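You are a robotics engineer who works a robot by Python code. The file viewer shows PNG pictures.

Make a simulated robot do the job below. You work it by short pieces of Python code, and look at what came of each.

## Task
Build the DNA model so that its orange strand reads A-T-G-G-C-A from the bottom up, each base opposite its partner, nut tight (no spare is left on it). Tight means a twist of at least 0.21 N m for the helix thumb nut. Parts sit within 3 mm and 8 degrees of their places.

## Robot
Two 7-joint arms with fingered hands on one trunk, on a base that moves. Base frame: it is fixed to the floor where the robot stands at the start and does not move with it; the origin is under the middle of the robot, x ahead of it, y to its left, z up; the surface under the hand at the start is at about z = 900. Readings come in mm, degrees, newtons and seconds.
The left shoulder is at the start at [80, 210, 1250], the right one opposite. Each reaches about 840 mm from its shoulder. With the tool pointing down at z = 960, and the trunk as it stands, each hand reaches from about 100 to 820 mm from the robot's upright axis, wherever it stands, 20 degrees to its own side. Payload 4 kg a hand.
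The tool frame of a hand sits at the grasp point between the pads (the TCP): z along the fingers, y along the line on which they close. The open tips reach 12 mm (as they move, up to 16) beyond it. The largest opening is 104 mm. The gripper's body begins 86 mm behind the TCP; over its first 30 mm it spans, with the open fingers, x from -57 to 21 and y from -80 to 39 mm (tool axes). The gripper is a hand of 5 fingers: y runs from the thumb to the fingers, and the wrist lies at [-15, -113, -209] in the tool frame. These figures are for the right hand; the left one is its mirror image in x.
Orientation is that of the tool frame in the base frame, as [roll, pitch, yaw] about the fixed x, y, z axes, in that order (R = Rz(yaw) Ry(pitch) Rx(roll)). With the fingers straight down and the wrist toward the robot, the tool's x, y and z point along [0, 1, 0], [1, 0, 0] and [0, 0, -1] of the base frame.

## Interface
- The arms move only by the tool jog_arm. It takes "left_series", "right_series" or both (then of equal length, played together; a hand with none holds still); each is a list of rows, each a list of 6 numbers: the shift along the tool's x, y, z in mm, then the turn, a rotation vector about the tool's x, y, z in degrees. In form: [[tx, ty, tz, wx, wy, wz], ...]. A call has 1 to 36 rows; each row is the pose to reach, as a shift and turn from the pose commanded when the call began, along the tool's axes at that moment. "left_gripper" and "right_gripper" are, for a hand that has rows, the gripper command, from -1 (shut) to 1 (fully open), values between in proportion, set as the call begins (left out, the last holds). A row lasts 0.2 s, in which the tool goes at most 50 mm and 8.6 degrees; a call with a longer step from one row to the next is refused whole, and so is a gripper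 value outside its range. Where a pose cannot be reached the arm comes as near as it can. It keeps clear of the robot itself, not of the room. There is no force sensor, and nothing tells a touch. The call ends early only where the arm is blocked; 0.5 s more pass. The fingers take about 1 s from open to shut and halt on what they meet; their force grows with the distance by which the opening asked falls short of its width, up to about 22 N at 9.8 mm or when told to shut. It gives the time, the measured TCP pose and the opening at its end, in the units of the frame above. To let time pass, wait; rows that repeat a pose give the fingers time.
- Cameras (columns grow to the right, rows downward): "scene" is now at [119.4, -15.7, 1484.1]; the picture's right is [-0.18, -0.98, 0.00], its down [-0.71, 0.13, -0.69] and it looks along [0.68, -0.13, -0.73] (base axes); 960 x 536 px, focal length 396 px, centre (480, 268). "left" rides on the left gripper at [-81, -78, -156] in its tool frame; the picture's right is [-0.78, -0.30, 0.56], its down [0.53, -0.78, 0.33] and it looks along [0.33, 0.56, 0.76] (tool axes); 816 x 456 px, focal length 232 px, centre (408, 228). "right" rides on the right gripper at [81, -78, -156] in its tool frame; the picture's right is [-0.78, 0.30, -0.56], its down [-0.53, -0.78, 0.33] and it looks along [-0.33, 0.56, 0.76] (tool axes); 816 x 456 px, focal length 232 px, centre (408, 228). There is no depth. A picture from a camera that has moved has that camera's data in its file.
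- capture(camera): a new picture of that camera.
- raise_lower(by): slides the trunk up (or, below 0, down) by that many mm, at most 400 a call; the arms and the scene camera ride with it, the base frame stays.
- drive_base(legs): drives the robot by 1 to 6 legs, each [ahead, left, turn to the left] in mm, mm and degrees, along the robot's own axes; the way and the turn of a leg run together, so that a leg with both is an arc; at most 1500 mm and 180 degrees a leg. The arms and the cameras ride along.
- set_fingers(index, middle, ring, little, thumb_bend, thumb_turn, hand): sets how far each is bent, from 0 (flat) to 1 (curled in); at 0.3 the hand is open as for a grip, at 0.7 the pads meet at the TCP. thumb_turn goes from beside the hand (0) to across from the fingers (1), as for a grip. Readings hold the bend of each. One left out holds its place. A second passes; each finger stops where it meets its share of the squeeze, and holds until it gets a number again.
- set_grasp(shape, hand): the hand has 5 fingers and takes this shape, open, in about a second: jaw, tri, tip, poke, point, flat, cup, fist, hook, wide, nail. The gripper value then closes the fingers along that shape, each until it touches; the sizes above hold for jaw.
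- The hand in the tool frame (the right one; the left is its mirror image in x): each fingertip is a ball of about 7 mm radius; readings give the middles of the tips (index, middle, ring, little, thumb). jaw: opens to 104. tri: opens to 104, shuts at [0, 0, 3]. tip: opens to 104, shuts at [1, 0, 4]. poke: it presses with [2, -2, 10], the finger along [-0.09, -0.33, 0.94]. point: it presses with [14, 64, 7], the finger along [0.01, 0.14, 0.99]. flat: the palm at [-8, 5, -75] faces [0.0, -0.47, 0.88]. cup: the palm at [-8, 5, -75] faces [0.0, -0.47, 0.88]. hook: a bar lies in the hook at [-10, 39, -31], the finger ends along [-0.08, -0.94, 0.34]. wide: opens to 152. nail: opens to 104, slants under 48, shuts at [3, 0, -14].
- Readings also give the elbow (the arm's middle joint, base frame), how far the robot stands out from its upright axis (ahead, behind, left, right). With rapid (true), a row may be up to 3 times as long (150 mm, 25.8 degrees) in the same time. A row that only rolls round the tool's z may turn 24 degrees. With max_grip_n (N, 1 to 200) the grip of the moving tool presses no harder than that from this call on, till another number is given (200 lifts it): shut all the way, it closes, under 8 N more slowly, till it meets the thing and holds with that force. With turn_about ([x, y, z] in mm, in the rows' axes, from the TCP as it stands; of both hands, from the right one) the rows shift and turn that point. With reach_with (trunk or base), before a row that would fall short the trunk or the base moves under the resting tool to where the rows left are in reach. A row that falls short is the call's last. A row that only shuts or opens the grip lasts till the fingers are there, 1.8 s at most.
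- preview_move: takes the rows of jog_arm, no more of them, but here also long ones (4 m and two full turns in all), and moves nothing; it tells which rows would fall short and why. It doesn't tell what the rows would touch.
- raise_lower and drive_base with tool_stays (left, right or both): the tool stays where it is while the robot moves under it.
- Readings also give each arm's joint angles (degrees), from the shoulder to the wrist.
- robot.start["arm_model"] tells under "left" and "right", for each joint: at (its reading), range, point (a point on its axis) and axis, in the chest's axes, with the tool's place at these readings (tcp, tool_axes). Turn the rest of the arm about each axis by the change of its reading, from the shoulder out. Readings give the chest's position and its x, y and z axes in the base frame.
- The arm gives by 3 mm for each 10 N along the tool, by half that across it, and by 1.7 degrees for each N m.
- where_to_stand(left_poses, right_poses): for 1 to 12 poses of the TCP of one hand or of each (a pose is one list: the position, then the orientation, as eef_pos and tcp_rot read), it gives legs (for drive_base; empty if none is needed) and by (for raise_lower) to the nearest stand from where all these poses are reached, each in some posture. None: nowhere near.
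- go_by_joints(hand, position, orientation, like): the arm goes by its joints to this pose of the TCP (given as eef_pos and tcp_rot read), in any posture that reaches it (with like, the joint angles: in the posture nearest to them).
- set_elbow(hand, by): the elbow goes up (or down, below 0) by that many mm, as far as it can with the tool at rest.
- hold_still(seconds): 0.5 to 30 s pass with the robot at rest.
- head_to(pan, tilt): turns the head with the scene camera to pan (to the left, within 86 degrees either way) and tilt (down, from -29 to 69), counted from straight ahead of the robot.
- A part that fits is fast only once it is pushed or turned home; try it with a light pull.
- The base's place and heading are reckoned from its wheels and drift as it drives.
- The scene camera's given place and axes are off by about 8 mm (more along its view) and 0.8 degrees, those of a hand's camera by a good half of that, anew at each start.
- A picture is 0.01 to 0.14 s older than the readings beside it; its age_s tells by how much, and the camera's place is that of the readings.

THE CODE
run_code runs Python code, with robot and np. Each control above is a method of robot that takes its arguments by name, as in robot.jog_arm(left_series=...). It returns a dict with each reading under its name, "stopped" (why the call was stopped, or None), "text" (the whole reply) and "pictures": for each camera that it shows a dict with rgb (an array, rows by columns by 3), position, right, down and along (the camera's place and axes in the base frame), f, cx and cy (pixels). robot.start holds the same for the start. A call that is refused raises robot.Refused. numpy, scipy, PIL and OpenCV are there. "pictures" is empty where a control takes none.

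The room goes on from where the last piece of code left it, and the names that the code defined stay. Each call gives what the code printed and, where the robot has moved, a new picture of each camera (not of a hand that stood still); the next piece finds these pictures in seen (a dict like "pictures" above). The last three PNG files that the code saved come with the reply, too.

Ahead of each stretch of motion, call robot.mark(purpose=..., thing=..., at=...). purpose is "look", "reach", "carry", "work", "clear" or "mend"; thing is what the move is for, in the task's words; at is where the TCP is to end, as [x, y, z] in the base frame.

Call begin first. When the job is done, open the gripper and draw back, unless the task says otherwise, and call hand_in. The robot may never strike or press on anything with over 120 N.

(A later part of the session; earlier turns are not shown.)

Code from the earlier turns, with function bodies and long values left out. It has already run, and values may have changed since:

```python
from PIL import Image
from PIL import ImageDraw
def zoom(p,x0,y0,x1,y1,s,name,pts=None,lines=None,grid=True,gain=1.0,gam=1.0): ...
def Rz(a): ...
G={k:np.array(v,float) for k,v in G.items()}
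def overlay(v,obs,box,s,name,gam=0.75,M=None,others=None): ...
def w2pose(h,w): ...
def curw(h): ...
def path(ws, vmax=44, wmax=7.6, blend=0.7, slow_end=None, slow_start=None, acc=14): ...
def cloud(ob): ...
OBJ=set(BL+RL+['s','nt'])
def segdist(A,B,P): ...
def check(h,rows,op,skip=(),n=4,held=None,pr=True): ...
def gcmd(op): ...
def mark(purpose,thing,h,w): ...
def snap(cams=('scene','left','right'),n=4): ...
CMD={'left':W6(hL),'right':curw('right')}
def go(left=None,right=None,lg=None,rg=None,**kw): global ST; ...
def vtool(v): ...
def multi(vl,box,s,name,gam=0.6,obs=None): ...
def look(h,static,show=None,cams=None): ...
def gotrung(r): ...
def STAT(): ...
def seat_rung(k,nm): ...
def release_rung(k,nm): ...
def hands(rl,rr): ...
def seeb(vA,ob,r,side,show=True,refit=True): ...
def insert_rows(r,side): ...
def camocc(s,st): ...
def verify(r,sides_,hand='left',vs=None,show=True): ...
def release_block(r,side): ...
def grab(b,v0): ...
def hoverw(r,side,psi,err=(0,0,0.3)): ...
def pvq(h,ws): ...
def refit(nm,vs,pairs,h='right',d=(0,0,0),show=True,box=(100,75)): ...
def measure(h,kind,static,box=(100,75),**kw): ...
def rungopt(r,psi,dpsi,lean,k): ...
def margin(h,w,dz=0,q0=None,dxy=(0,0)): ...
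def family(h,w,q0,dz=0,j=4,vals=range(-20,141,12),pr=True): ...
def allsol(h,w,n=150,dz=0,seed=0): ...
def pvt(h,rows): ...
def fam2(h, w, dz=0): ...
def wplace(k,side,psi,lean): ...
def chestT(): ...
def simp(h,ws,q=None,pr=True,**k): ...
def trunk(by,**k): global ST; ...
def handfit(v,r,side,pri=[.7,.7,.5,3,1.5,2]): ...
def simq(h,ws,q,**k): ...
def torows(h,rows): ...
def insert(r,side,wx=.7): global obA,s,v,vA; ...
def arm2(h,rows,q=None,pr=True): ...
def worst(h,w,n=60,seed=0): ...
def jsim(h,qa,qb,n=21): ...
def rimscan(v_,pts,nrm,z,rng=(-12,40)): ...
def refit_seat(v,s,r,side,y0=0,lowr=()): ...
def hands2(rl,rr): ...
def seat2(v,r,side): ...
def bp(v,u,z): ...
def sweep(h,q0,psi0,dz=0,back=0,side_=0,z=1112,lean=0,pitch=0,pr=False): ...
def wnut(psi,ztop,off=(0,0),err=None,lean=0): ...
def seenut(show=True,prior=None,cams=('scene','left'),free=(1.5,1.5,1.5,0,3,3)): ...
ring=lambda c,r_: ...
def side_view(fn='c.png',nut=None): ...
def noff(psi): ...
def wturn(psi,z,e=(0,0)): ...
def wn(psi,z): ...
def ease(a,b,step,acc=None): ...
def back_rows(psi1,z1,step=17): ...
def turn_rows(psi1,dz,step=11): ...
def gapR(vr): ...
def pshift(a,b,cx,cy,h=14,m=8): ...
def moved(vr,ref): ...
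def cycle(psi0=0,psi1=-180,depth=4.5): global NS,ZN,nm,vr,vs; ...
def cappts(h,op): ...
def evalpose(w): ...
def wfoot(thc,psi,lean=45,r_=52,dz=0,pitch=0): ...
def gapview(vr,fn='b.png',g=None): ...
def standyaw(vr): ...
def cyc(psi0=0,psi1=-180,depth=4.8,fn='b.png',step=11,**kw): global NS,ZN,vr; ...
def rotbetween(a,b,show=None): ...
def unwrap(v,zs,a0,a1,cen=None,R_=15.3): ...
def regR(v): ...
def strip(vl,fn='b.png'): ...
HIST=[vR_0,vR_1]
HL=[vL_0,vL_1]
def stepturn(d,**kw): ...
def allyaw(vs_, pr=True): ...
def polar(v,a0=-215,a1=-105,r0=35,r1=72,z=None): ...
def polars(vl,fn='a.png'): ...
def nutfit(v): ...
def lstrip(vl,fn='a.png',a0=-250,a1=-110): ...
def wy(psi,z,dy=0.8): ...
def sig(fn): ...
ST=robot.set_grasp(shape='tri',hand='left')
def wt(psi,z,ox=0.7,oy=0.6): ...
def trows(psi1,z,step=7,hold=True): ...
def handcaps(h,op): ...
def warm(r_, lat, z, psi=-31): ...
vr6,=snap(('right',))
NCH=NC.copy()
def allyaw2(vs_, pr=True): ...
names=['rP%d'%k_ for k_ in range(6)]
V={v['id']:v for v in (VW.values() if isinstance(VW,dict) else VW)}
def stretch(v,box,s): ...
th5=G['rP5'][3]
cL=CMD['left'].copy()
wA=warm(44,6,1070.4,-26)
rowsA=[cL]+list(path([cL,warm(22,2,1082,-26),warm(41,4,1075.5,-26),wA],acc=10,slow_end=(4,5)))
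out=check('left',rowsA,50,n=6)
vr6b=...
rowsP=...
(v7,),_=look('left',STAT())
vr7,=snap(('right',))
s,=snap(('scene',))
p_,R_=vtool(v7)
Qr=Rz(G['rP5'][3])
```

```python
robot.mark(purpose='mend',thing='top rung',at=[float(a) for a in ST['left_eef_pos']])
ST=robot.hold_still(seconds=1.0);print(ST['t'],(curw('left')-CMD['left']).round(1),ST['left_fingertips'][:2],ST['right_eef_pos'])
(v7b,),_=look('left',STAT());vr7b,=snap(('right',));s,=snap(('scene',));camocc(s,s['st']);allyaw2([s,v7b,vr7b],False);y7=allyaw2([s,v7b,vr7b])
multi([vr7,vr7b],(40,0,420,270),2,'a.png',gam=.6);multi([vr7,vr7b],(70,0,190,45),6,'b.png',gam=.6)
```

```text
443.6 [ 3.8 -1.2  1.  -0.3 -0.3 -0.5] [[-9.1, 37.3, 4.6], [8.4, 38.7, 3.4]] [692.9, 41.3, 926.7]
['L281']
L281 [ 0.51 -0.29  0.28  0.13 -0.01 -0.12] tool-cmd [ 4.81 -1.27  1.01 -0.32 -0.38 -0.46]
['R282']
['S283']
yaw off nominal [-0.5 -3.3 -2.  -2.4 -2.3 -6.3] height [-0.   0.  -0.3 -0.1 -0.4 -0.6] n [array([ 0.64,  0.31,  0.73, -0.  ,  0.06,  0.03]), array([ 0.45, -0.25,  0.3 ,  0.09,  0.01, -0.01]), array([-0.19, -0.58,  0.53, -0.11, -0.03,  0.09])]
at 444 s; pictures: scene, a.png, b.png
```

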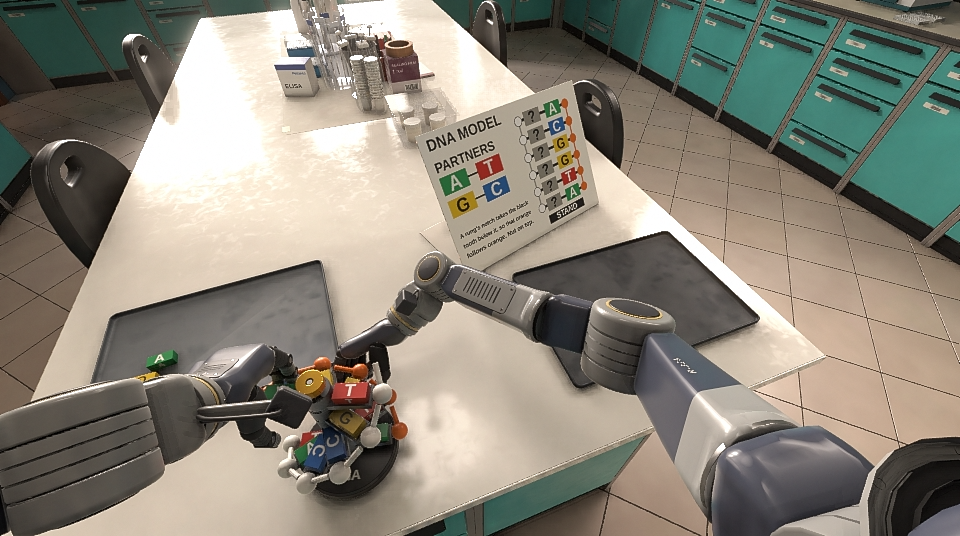

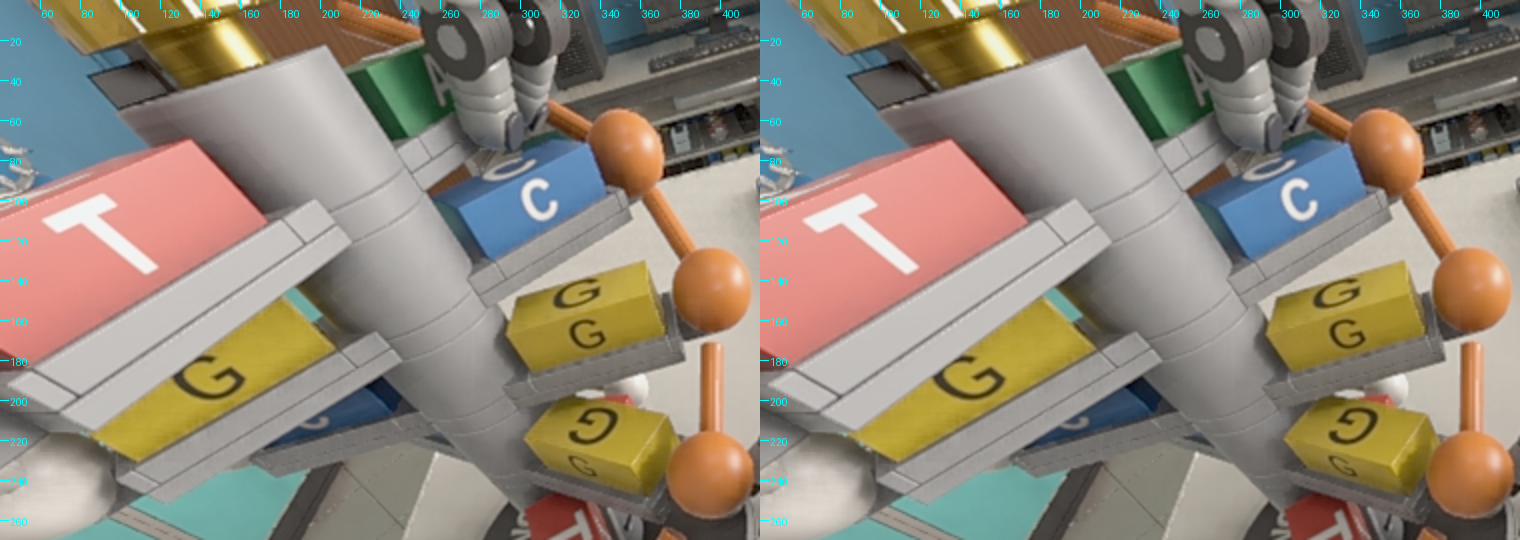

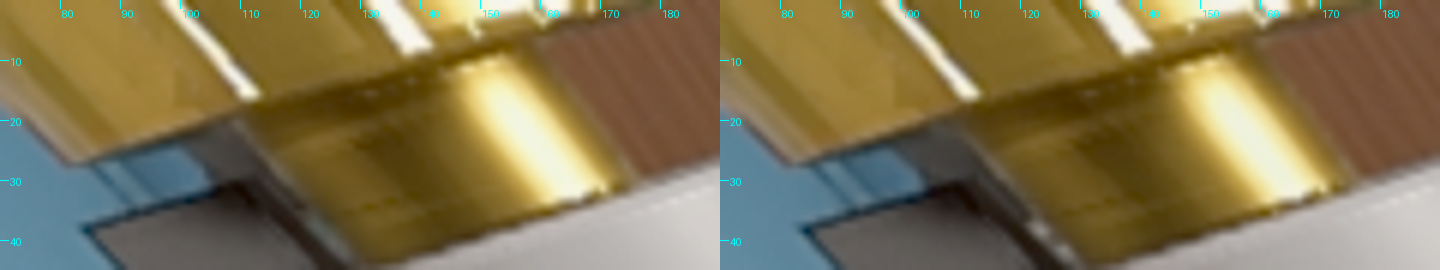

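```python
cL=CMD['left'].copy();pre=[cL,warm(43.5,7,1070.5,-25),warm(32,3,1088,-30)]
NC=np.array([645.6,73.6]);w2=wt(-95,1102.2,0.5,0.5)
rows=path(pre+[wt(-46,1101.8,.5,.5),w2],acc=12);print(np.round(rows[:4],1))
out=check('left',rows[1:],50,n=5);o=pvt('left',rows);print(o)
if 'every row is in reach' in o[0] and out[0][1][0]>2:
    mark('mend','thumb nut','left',w2);go(left=rows)
    (v8,),_=look('left',STAT());vr8,=snap(('right',));s,=snap(('scene',));camocc(s,s['st']);allyaw2([s,v8,vr8],False);y8=allyaw2([s,v8,vr8])
    c_=nutfit(v8);p_,R_=vtool(v8);print('nut',c_,'in tool',(R_.T@(c_-p_)).round(2),ST['left_fingertips'])
    overlay(vr8,names,(0,0,450,300),3,'a.png',gam=.6,others=list(OBJ));multi([vr6b,vr8],(70,0,190,45),6,'b.png',gam=.6)
```

```text
[[ 653.5  116.5 1070.4  -24.3    0.     0. ]
 [ 657.2  108.3 1079.7  -27.6    0.     0. ]
 [ 654.1   97.3 1089.8  -33.     0.     0. ]
 [ 649.2   84.5 1096.6  -40.2    0.     0. ]]
left 12 rows; near: [('rP5', (5.1, 'itip', 2)), ('nut', (7.0, 'itip', 2)), ('bP5o', (7.7, 'mtip', 0)), ('bP5w', (10.3, 'itip', 9)), ('bP4o', (14.6, 'itip', 0))] ; ik err 0.0 0.0 q [ 69.  89. -83. 118. 109. -63. -27.]
({'every row is in reach': ''}, 13)
left t 446.4 at [ 643.9   72.9 1103.5  -94.8    0.2    0.1] err [-1.2 -1.2  1.3  0.2  0.2  0.1] width 48.9 q [ 69.  89. -83. 118. 108. -63. -26.]
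['L284']
L284 [ 0.03  0.39 -0.68 -0.11  0.14  0.65] tool-cmd [-1.29 -0.34  0.48  0.88  0.23 -0.01]
['R285']
['S286']
yaw off nominal [-0.8 -3.7 -2.2 -2.6 -2.6 -7. ] height [ 0.1 -0.1 -0.3 -0.1 -0.3 -0.4] n [array([0.86, 0.23, 0.94, 0.  , 0.07, 0.04]), array([ 0.  ,  0.28, -0.5 , -0.04,  0.11,  0.27]), array([-0.47,  0.77,  0.72, -0.15,  0.01,  0.05])]
nut [ 644.92   73.28 1108.6 ] in tool [ 0.6  -0.19 -2.04] [[-9.2, 32.4, 4.2], [8.4, 31.8, 3.5], [24.3, -6.6, -54.6], [35.4, -8.1, -62.4], [-0.4, -33.2, 2.3]]
at 446 s; pictures: scene, left, a.png, b.png
```

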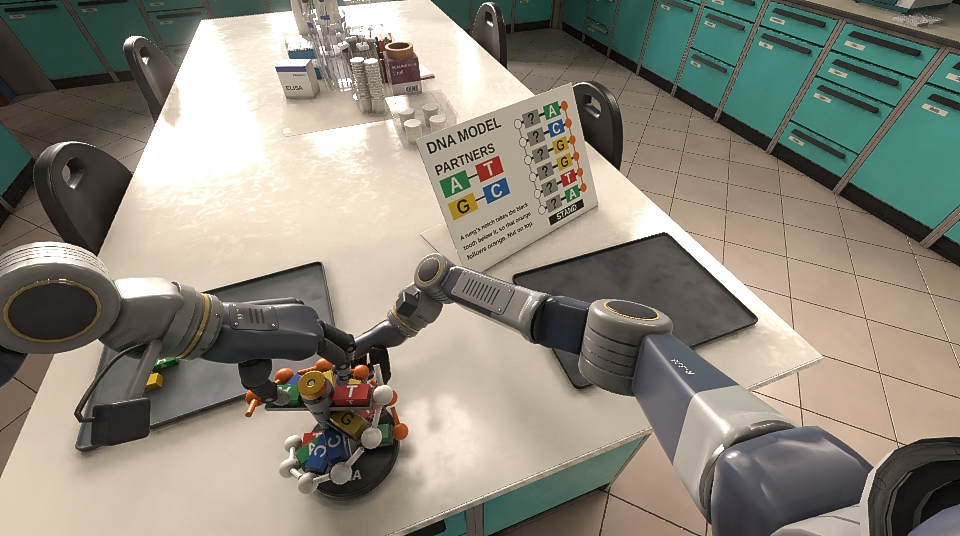

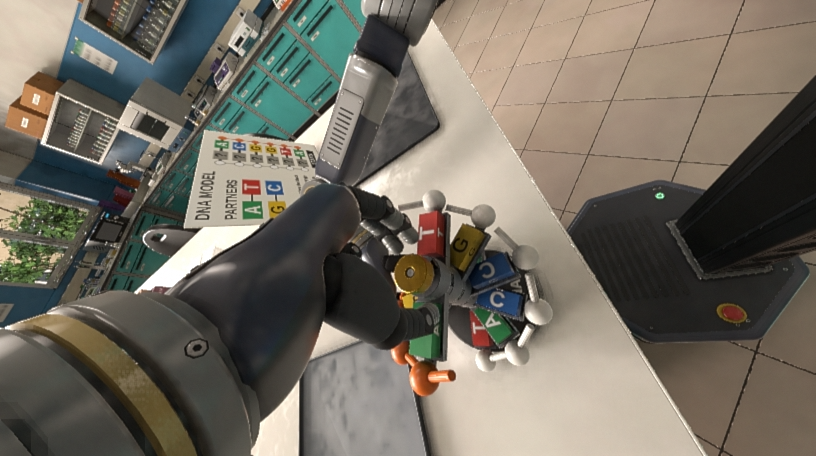

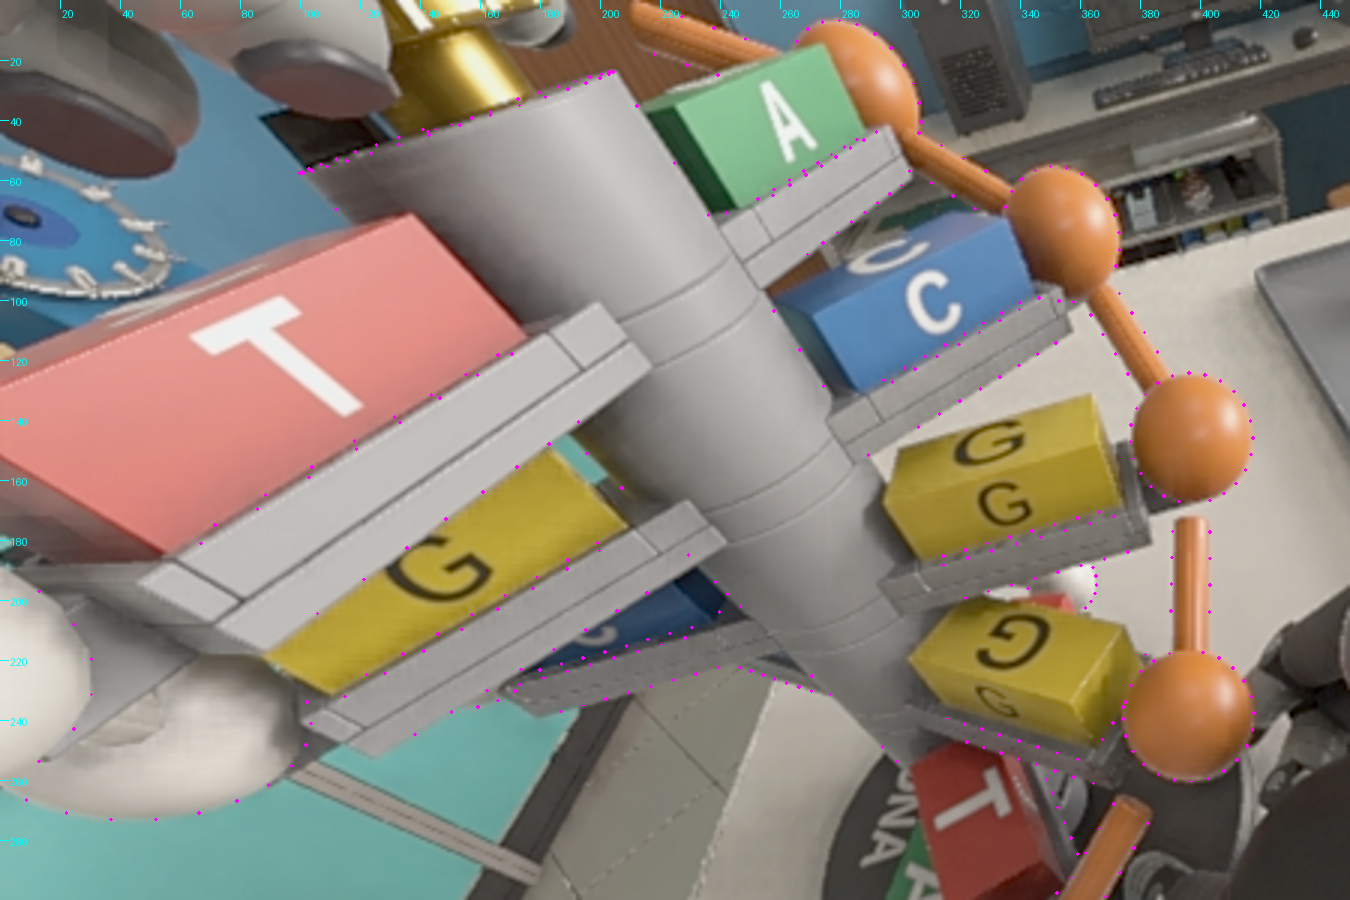

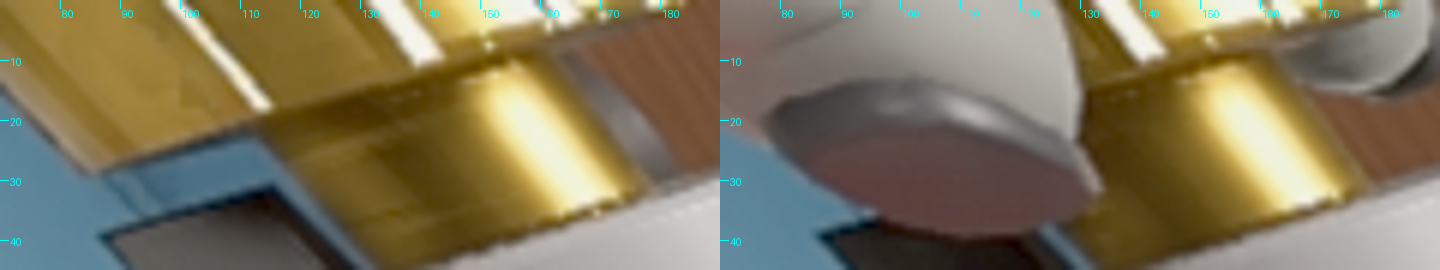

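```python
def nturn(psi1,z=None,step=7,hold=False,**kw):
    c=CMD['left'].copy();z=c[2] if z is None else z;ps=ease(c[3],psi1,step);f=(ps-c[3])/(psi1-c[3]);d=c-wt(c[3],c[2],.5,.5)
    rows=([c] if hold else [])+[wt(a,c[2]+(z-c[2])*x,.5,.5)+d*(1-x) for a,x in zip(ps,f)]
    mark(PURP,'thumb nut','left',rows[-1]);go(left=rows,**kw);print(ST['left_fingertips'][:2],ST['left_fingertips'][4],ST['left_bend'])
def nlook():
    (v,),_=look('left',STAT());vr,=snap(('right',));s,=snap(('scene',));camocc(s,s['st']);allyaw2([s,v,vr],False);y=allyaw2([s,v,vr],False)
    c_=nutfit(v);p_,R_=vtool(v);print('yaws',y.round(1),'h5',round(G['rP5'][2]-G['s'][2]-162,2),'nut in tool',(R_.T@(c_-p_)).round(1))
    HL.append(v);HIST.append(vr)
    multi(HL[-3:],(380,235,450,305),7,'a.png',gam=.8);multi(HIST[-3:],(70,0,190,45),4,'b.png',gam=.6)
HL=[v8];HIST=[vr6b,vr8];PURP='mend'
nturn(-75,1102.2,hold=True,lg=-1,max_grip_n=15);nlook()
```

```text
left t 449.0 at [ 643.8   72.3 1103.2  -75.     0.1   -0.1] err [-1.2 -1.6  1.   0.   0.1 -0.1] width 20.6 q [ 72.  94. -84. 126.  96. -55.   2.]
[[-9.7, 16.5, 5.8], [9.1, 18.3, 3.8]] [1.3, -20.3, 2.4] [0.62, 0.62, 1.0, 1.0, 0.62, 1.0]
['L287']
L287 [ 0.46 -0.19 -0.55  0.04 -0.02 -0.46] tool-cmd [-0.76 -1.15  0.47 -0.46  0.06 -0.1 ]
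['R288']
['S289']
yaws [-0.7 -3.4 -1.8 -2.1 -2.  -6.2] h5 -0.32 nut in tool [ 0.3 -0.3 -2.1]
at 449 s; pictures: scene, left, a.png, b.png
```

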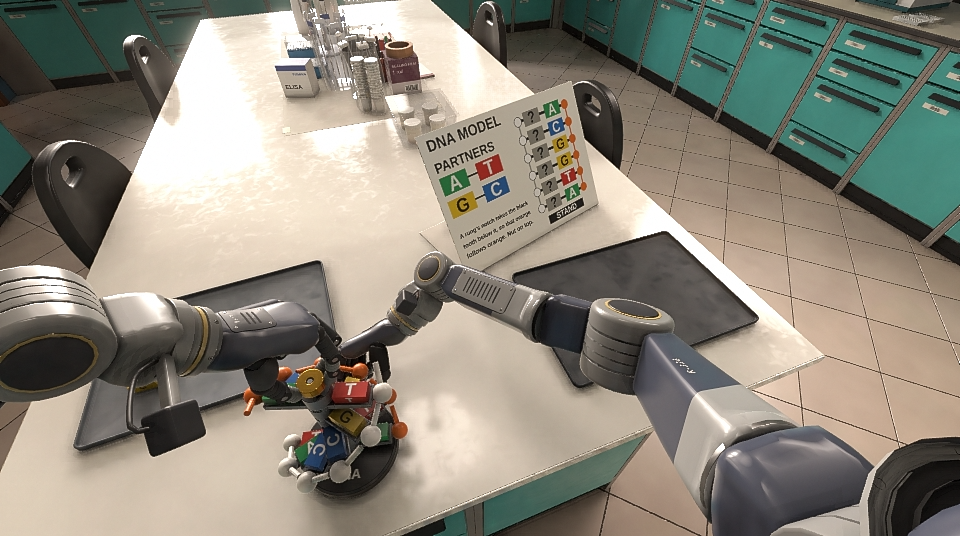

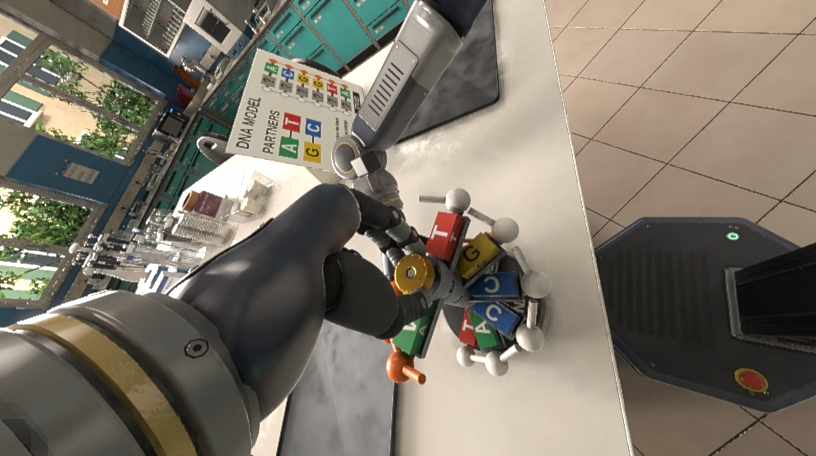

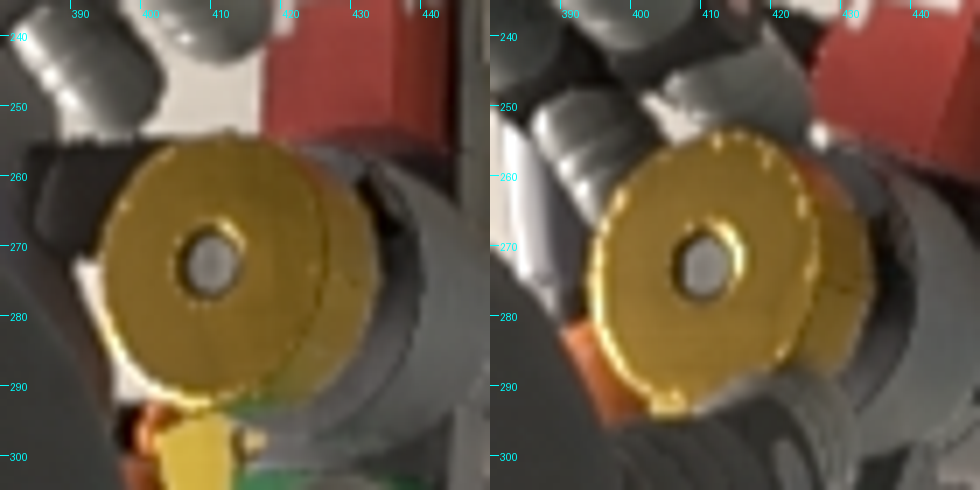

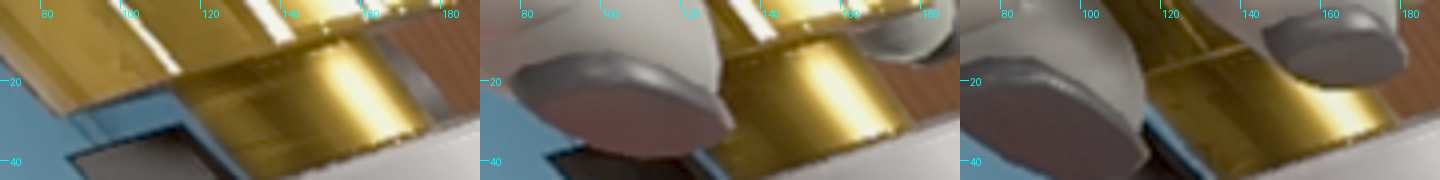

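```python
print(pvt('left',[wt(a,1102.5,.5,.5) for a in np.linspace(-75,5,12)]));hands([wt(a,1102.5,.5,.5) for a in np.linspace(-75,5,6)],[CMD['right']])
nturn(5,1102.6,step=10);nlook()
```

```text
({'every row is in reach': ''}, 12)
hand to hand [70 69 72 77 86 95]
left t 451.4 at [ 644.2   71.5 1103.7    5.     0.2   -0.1] err [-1.  -1.5  1.1  0.   0.2 -0.1] width 18.1 q [  37.  105.  -89.  132.   70. -101.  120.]
[[-9.3, 14.3, 3.6], [9.6, 14.0, 3.1]] [0.0, -15.5, 2.6] [0.65, 0.66, 1.0, 1.0, 0.62, 1.0]
['L290']
L290 [-0.09  1.65 -0.1   0.06  0.02 -0.05] tool-cmd [-0.41  0.19  0.39 -0.15  0.23 -0.23]
['R291']
['S292']
yaws [-0.6 -3.4 -1.8 -2.2 -1.9 -5.9] h5 -0.16 nut in tool [ 0.3 -1.4 -1.9]
at 451 s; pictures: scene, left, a.png, b.png
```

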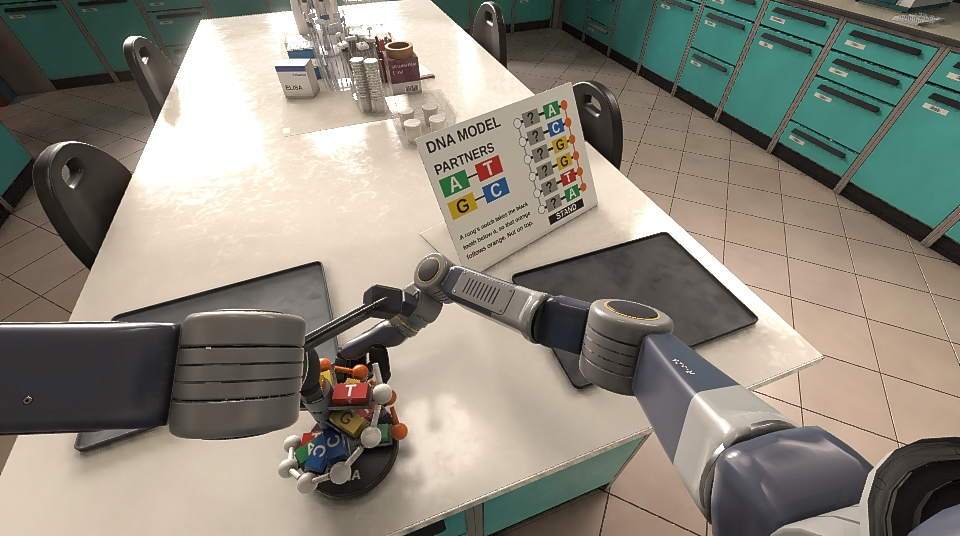

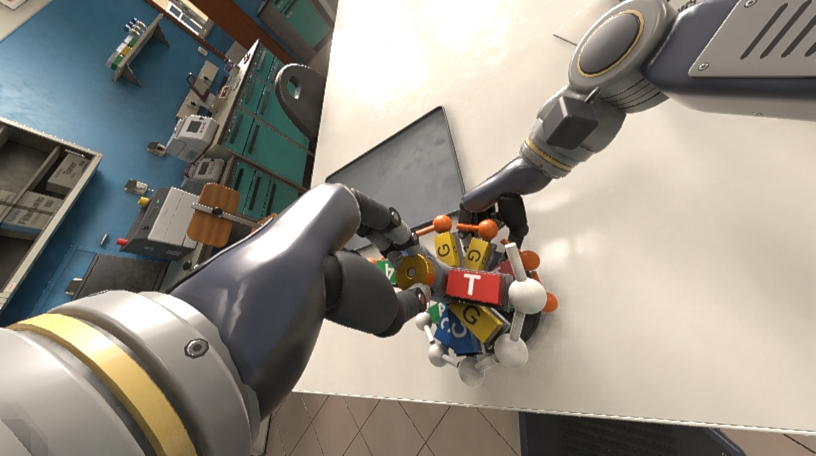

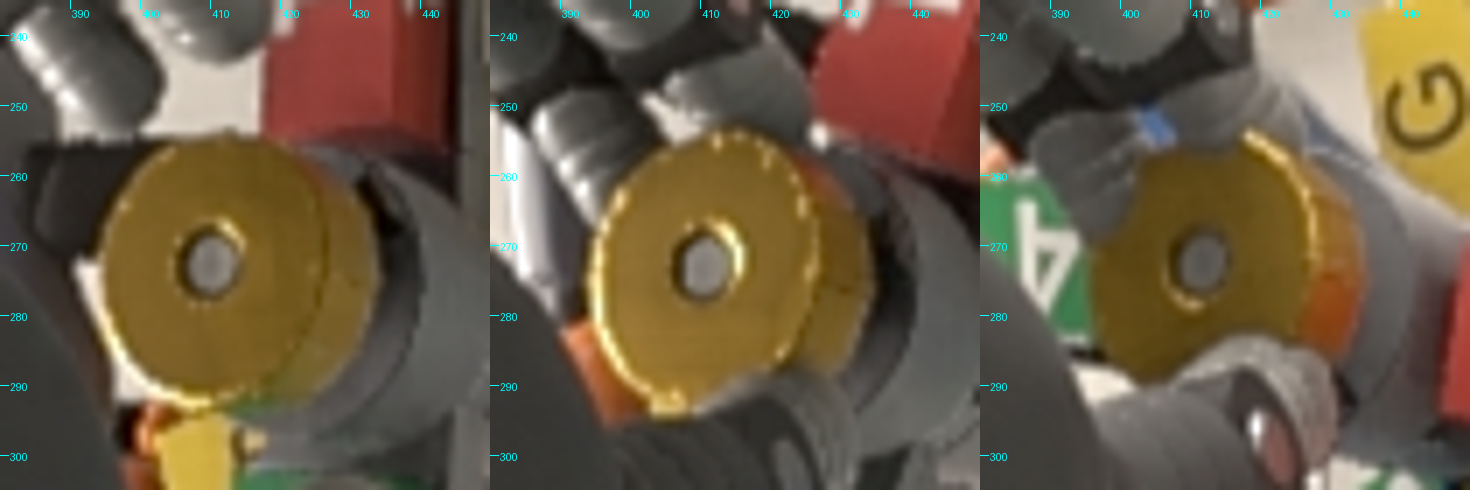

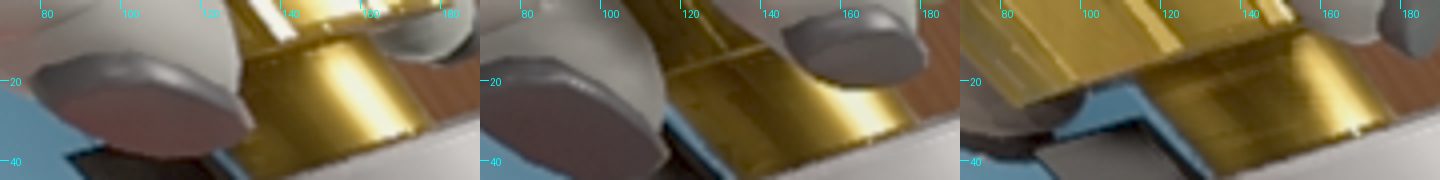

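```python
NCN=NC.copy();NC=NCH.copy();th5=G['rP5'][3];print(th5)
def warc(th,lat,z,r_=44):return np.r_[NC+(Rz(th)@[r_,lat,0])[:2],z,th-88,0,0]
cL=CMD['left'].copy();wA=warc(th5,6,1070.0)
rowsA=[cL]+list(path([cL,np.r_[NC,1100.5,-16,0,0],warm(20,2,1090,-27),warm(41,4,1078,-28.5),wA],acc=10,slow_end=(4,5)));print(np.round(rowsA,1)[:,2:4].tolist())
out=check('left',rowsA,50,n=6)
A0,B0_,r0,nm=handcaps('left',50);p,R=w2pose('left',warc(th5,12.5,1070));D=segdist(A0@R.T+p,B0_@R.T+p,cloud('rP5')).min(1)-r0;print([(n,round(d,1)) for n,d in zip(nm,D) if d<15])
o=pvt('left',rowsA+[warc(a,12.5,1070) for a in(62,66,70,75)]);print(o)
if out[0][1][0]>3 and 'every row is in reach' in o[0]:
    mark('mend','top rung','left',wA);go(left=rowsA,lg=gcmd(50),max_grip_n=200)
    (v6,),_=look('left',STAT());vr6c,=snap(('right',));s,=snap(('scene',));camocc(s,s['st']);y6=allyaw2([s,v6,vr6c])
    p_,R_=vtool(v6);Qr=Rz(G['rP5'][3])
    for t_,nm_ in zip(ST['left_fingertips'][:2],'im'):print(nm_,(Qr.T@(p_+R_@t_-np.r_[G['s'][:2],0])).round(1))
    multi([vr6b,vr6c],(70,0,190,45),6,'b.png',gam=.6)
```

```text
59.28166442261244
[[1102.6, 5.0], [1102.5, 3.9], [1102.2, 1.3], [1101.8, -2.8], [1101.1, -8.4], [1099.2, -15.3], [1095.3, -21.5], [1089.3, -26.1], [1080.5, -28.1], [1073.9, -28.6], [1070.0, -28.7]]
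left 11 rows; near: [('bP4o', (4.6, 'itip', 10)), ('rP5', (6.9, 'mtip', 10)), ('nut', (8.2, 'ttip', 0)), ('rP4', (8.7, 'mtip', 10)), ('bP5o', (8.8, 'mtip', 10)), ('bP5w', (16.9, 'ttip', 0))] ; ik err 0.1 0.0 q [ 71.  97. -95. 137.  56. -65.  70.]
[('itip', np.float64(1.1)), ('idx', np.float64(8.8)), ('ring', np.float64(8.7)), ('ring', np.float64(9.7)), ('ring', np.float64(11.5)), ('mtip', np.float64(0.5)), ('mid', np.float64(8.3))]
({'every row is in reach': ''}, 15)
left t 455.1 at [ 660.5  114.3 1070.5  -28.6   -0.     0.2] err [-1.   0.5  0.5  0.1 -0.   0.2] width 49.6 q [ 71.  93. -93. 138.  56. -69.  68.]
['L293']
L293 [-0.12 -0.27 -0.67  0.07  0.05 -0.09] tool-cmd [-1.17 -0.19 -0.04  0.09 -0.19  0.17]
['R294']
['S295']
yaw off nominal [-0.7 -3.3 -1.9 -2.3 -1.7 -5.8] height [ 0.1  0.3 -0.1  0.1 -0.1 -0.2] n [array([-0.02, -0.04, -1.58,  0.04,  0.16, -0.01]), array([-0.3 , -0.06, -0.52,  0.01,  0.02, -0.01]), array([ 0.01,  0.95,  0.67, -0.17, -0.01,  0.07])]
i [  36.2  -25.8 1069.9]
m [  53.2  -24.4 1069.7]
at 455 s; pictures: scene, left, b.png
```

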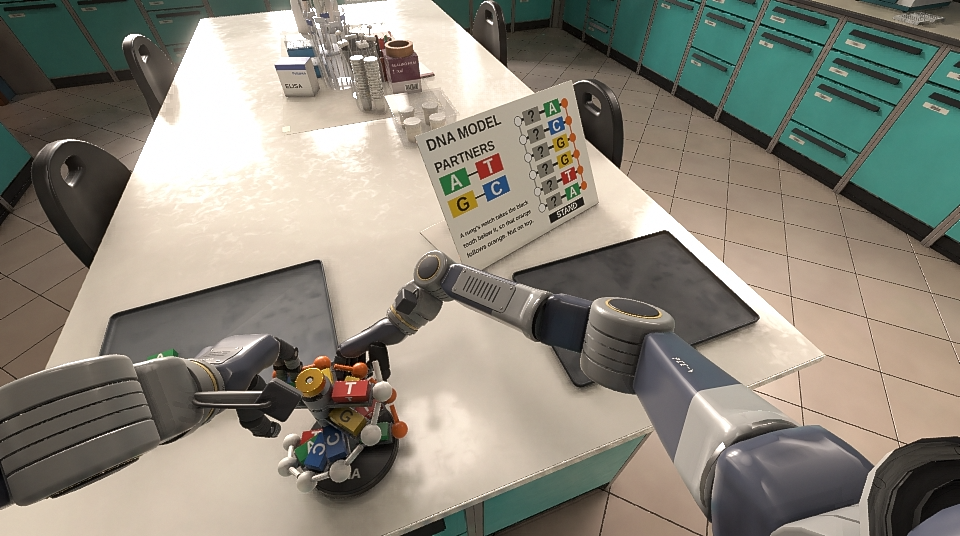

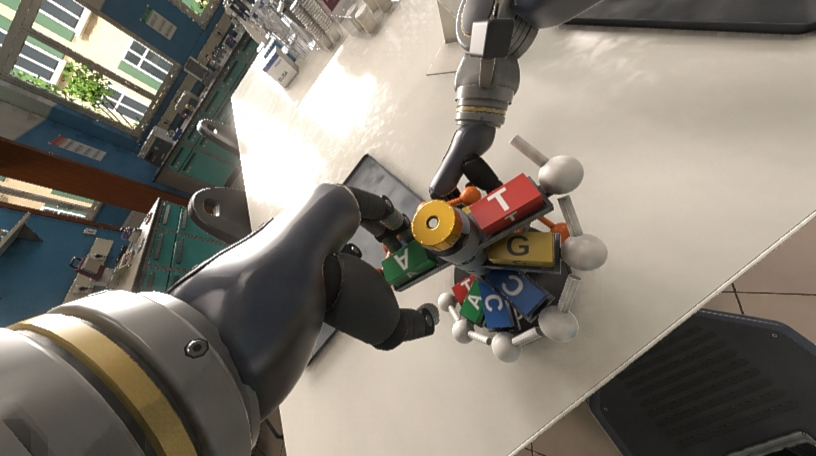

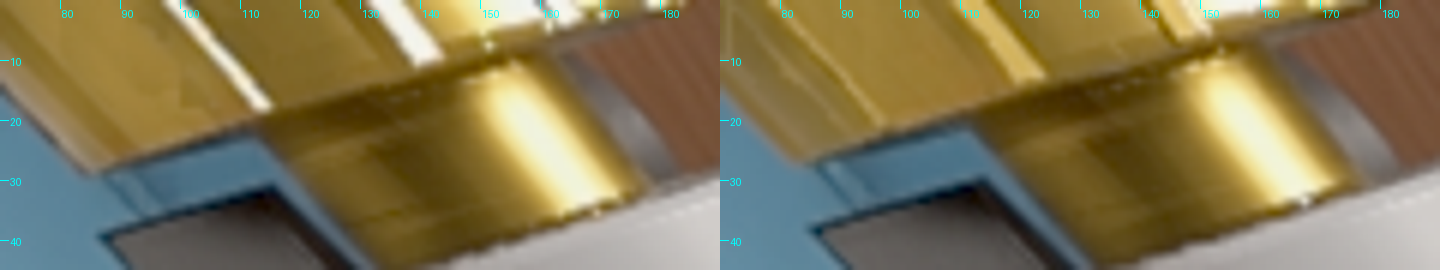

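```python
rowsP=[warc(th5+a,l,1070.0,44.5) for a,l in((0,8.5),(1.5,10.3),(3.8,10.5),(5.8,10.5),(6.8,10.5),(7,10.5))]
mark('mend','top rung','left',rowsP[-1]);go(left=rowsP);print(ST['left_fingertips'][:2],ST['right_eef_pos'])
def plook():
    global v7,vr7,y7
    (v7,),_=look('left',STAT());vr7,=snap(('right',));s,=snap(('scene',));camocc(s,s['st']);allyaw2([s,v7,vr7],False);allyaw2([s,v7,vr7],False);y7=allyaw2([s,v7,vr7])
    p_,R_=vtool(v7);Qr=Rz(G['rP5'][3])
    for t_,nm_ in zip(ST['left_fingertips'][:2],'im'):print(nm_,(Qr.T@(p_+R_@t_-np.r_[G['s'][:2],0])).round(1))
    multi([vr6c,vr7],(70,0,190,45),6,'b.png',gam=.6);overlay(vr7,names,(0,0,450,300),3,'a.png',gam=.6,others=list(OBJ))
plook()
```

```text
left t 456.7 at [ 651.1  117.7 1071.   -21.8    0.3   -0.2] err [-1.4 -0.1  1.  -0.1  0.3 -0.2] width 50.2 q [ 68.  92. -93. 141.  53. -76.  78.]
[[-8.0, 32.4, 3.8], [8.3, 33.4, 4.1]] [691.4, 41.0, 927.3]
['L296']
L296 [ 1.04  0.35 -0.17  0.2   0.08 -0.28] tool-cmd [ 0.52 -0.09  1.06 -0.37  0.05 -0.11]
['R297']
['S298']
yaw off nominal [-0.8 -3.3 -1.4 -1.6 -0.1 -0.8] height [-0.1  0.  -0.1 -0.  -0.2 -0.4] n [array([ 0.43, -0.06,  1.12,  0.  ,  0.05,  0.05]), array([ 0.65,  0.52, -0.29,  0.05,  0.02,  0.04]), array([ 0.08,  1.16,  0.52, -0.13, -0.05,  0.04])]
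i [  38.2  -21.1 1071. ]
m [  54.6  -21.  1070.7]
at 457 s; pictures: scene, left, b.png, a.png
```

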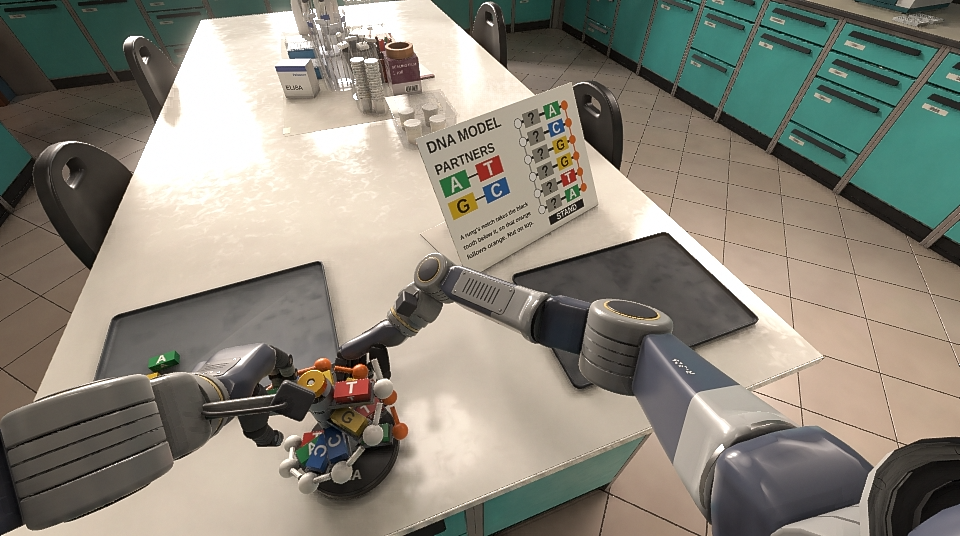

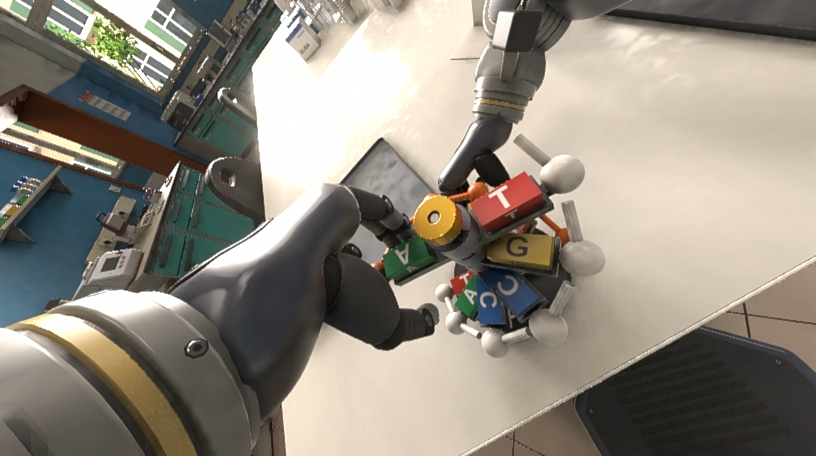

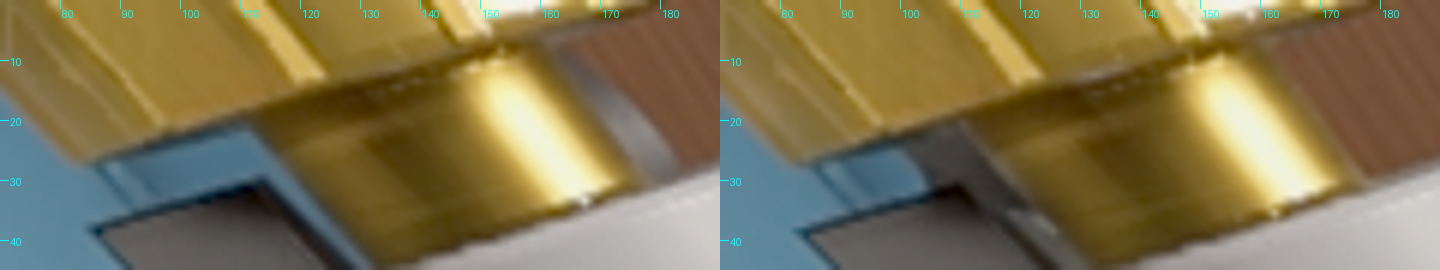

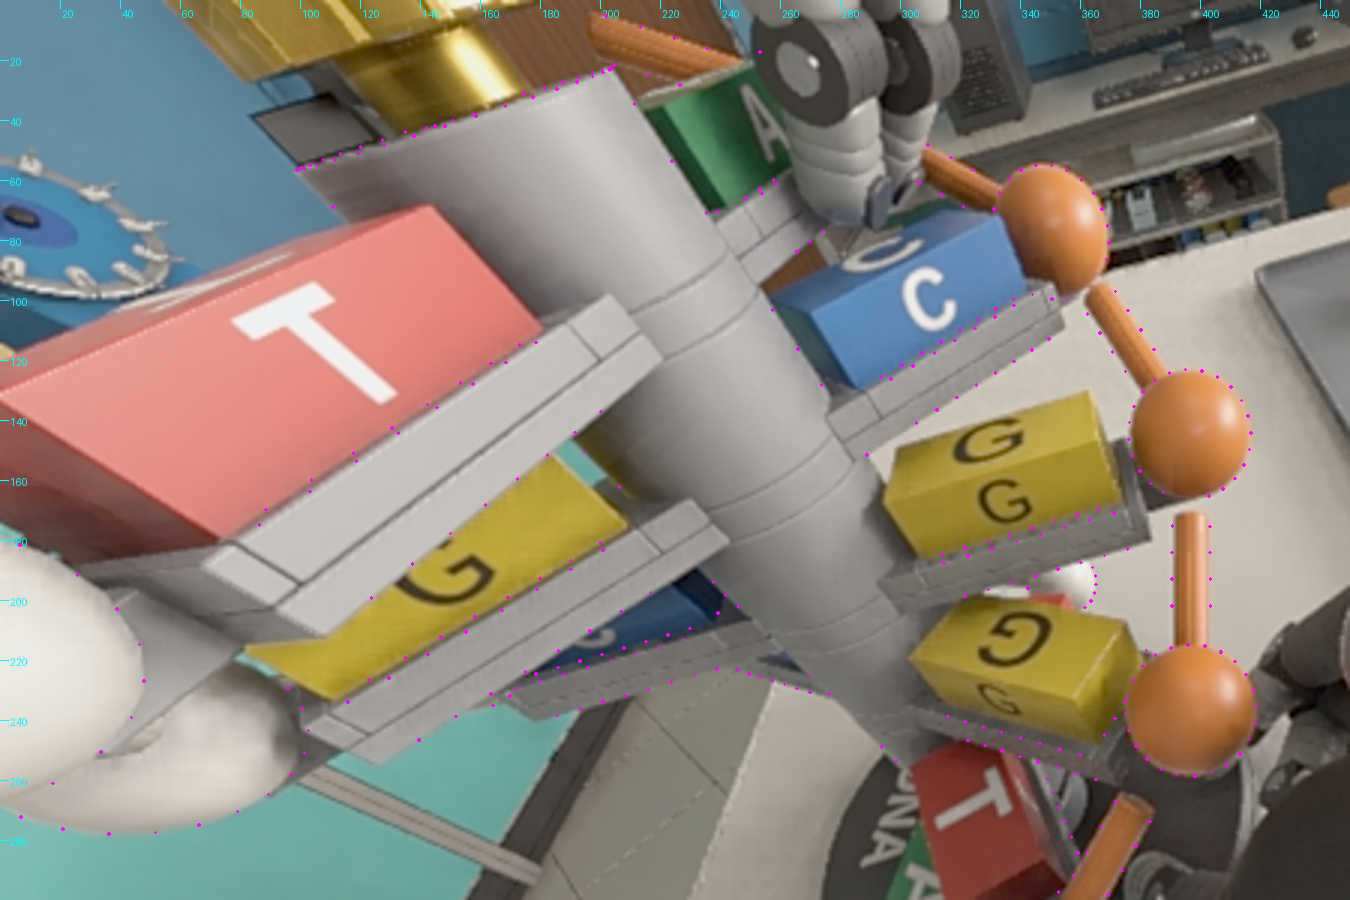

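```python
rowsP=[warc(th5+a,10.5,1069.6,44.3) for a in ease(7,16,3)]
mark('mend','top rung','left',rowsP[-1]);go(left=rowsP);print(ST['left_fingertips'][:2],ST['right_eef_pos'])
for o,dd in zip(names,(0,0,1,2,4,8)):G[o][3]+=dd
plook()
```

```text
left t 457.8 at [ 645.9  118.7 1071.   -12.9   -0.     0.2] err [ 0.6  0.3  1.4 -0.2 -0.   0.2] width 50.3 q [ 62.  94. -91. 142.  54. -86.  92.]
[[-8.0, 32.4, 3.8], [9.2, 32.4, 4.0]] [693.5, 41.3, 926.7]
['L299']
L299 [ 0.61 -0.32  0.61  0.13 -0.1  -0.03] tool-cmd [ 1.69 -0.12  1.07 -0.07 -0.11  0.05]
['R300']
['S301']
yaw off nominal [-0.4 -3.1  0.1  0.5  3.   6.4] height [-0.1 -0.1 -0.2 -0.1 -0.3 -0.5] n [array([ 0.17, -0.13,  0.89,  0.03,  0.01,  0.01]), array([ 0.54, -0.46,  0.7 ,  0.14, -0.  ,  0.01]), array([-0.45,  0.59,  0.35, -0.09, -0.02,  0.07])]
i [  38.9  -21.3 1070.6]
m [  56.   -19.6 1070.4]
at 458 s; pictures: scene, left, b.png, a.png
```

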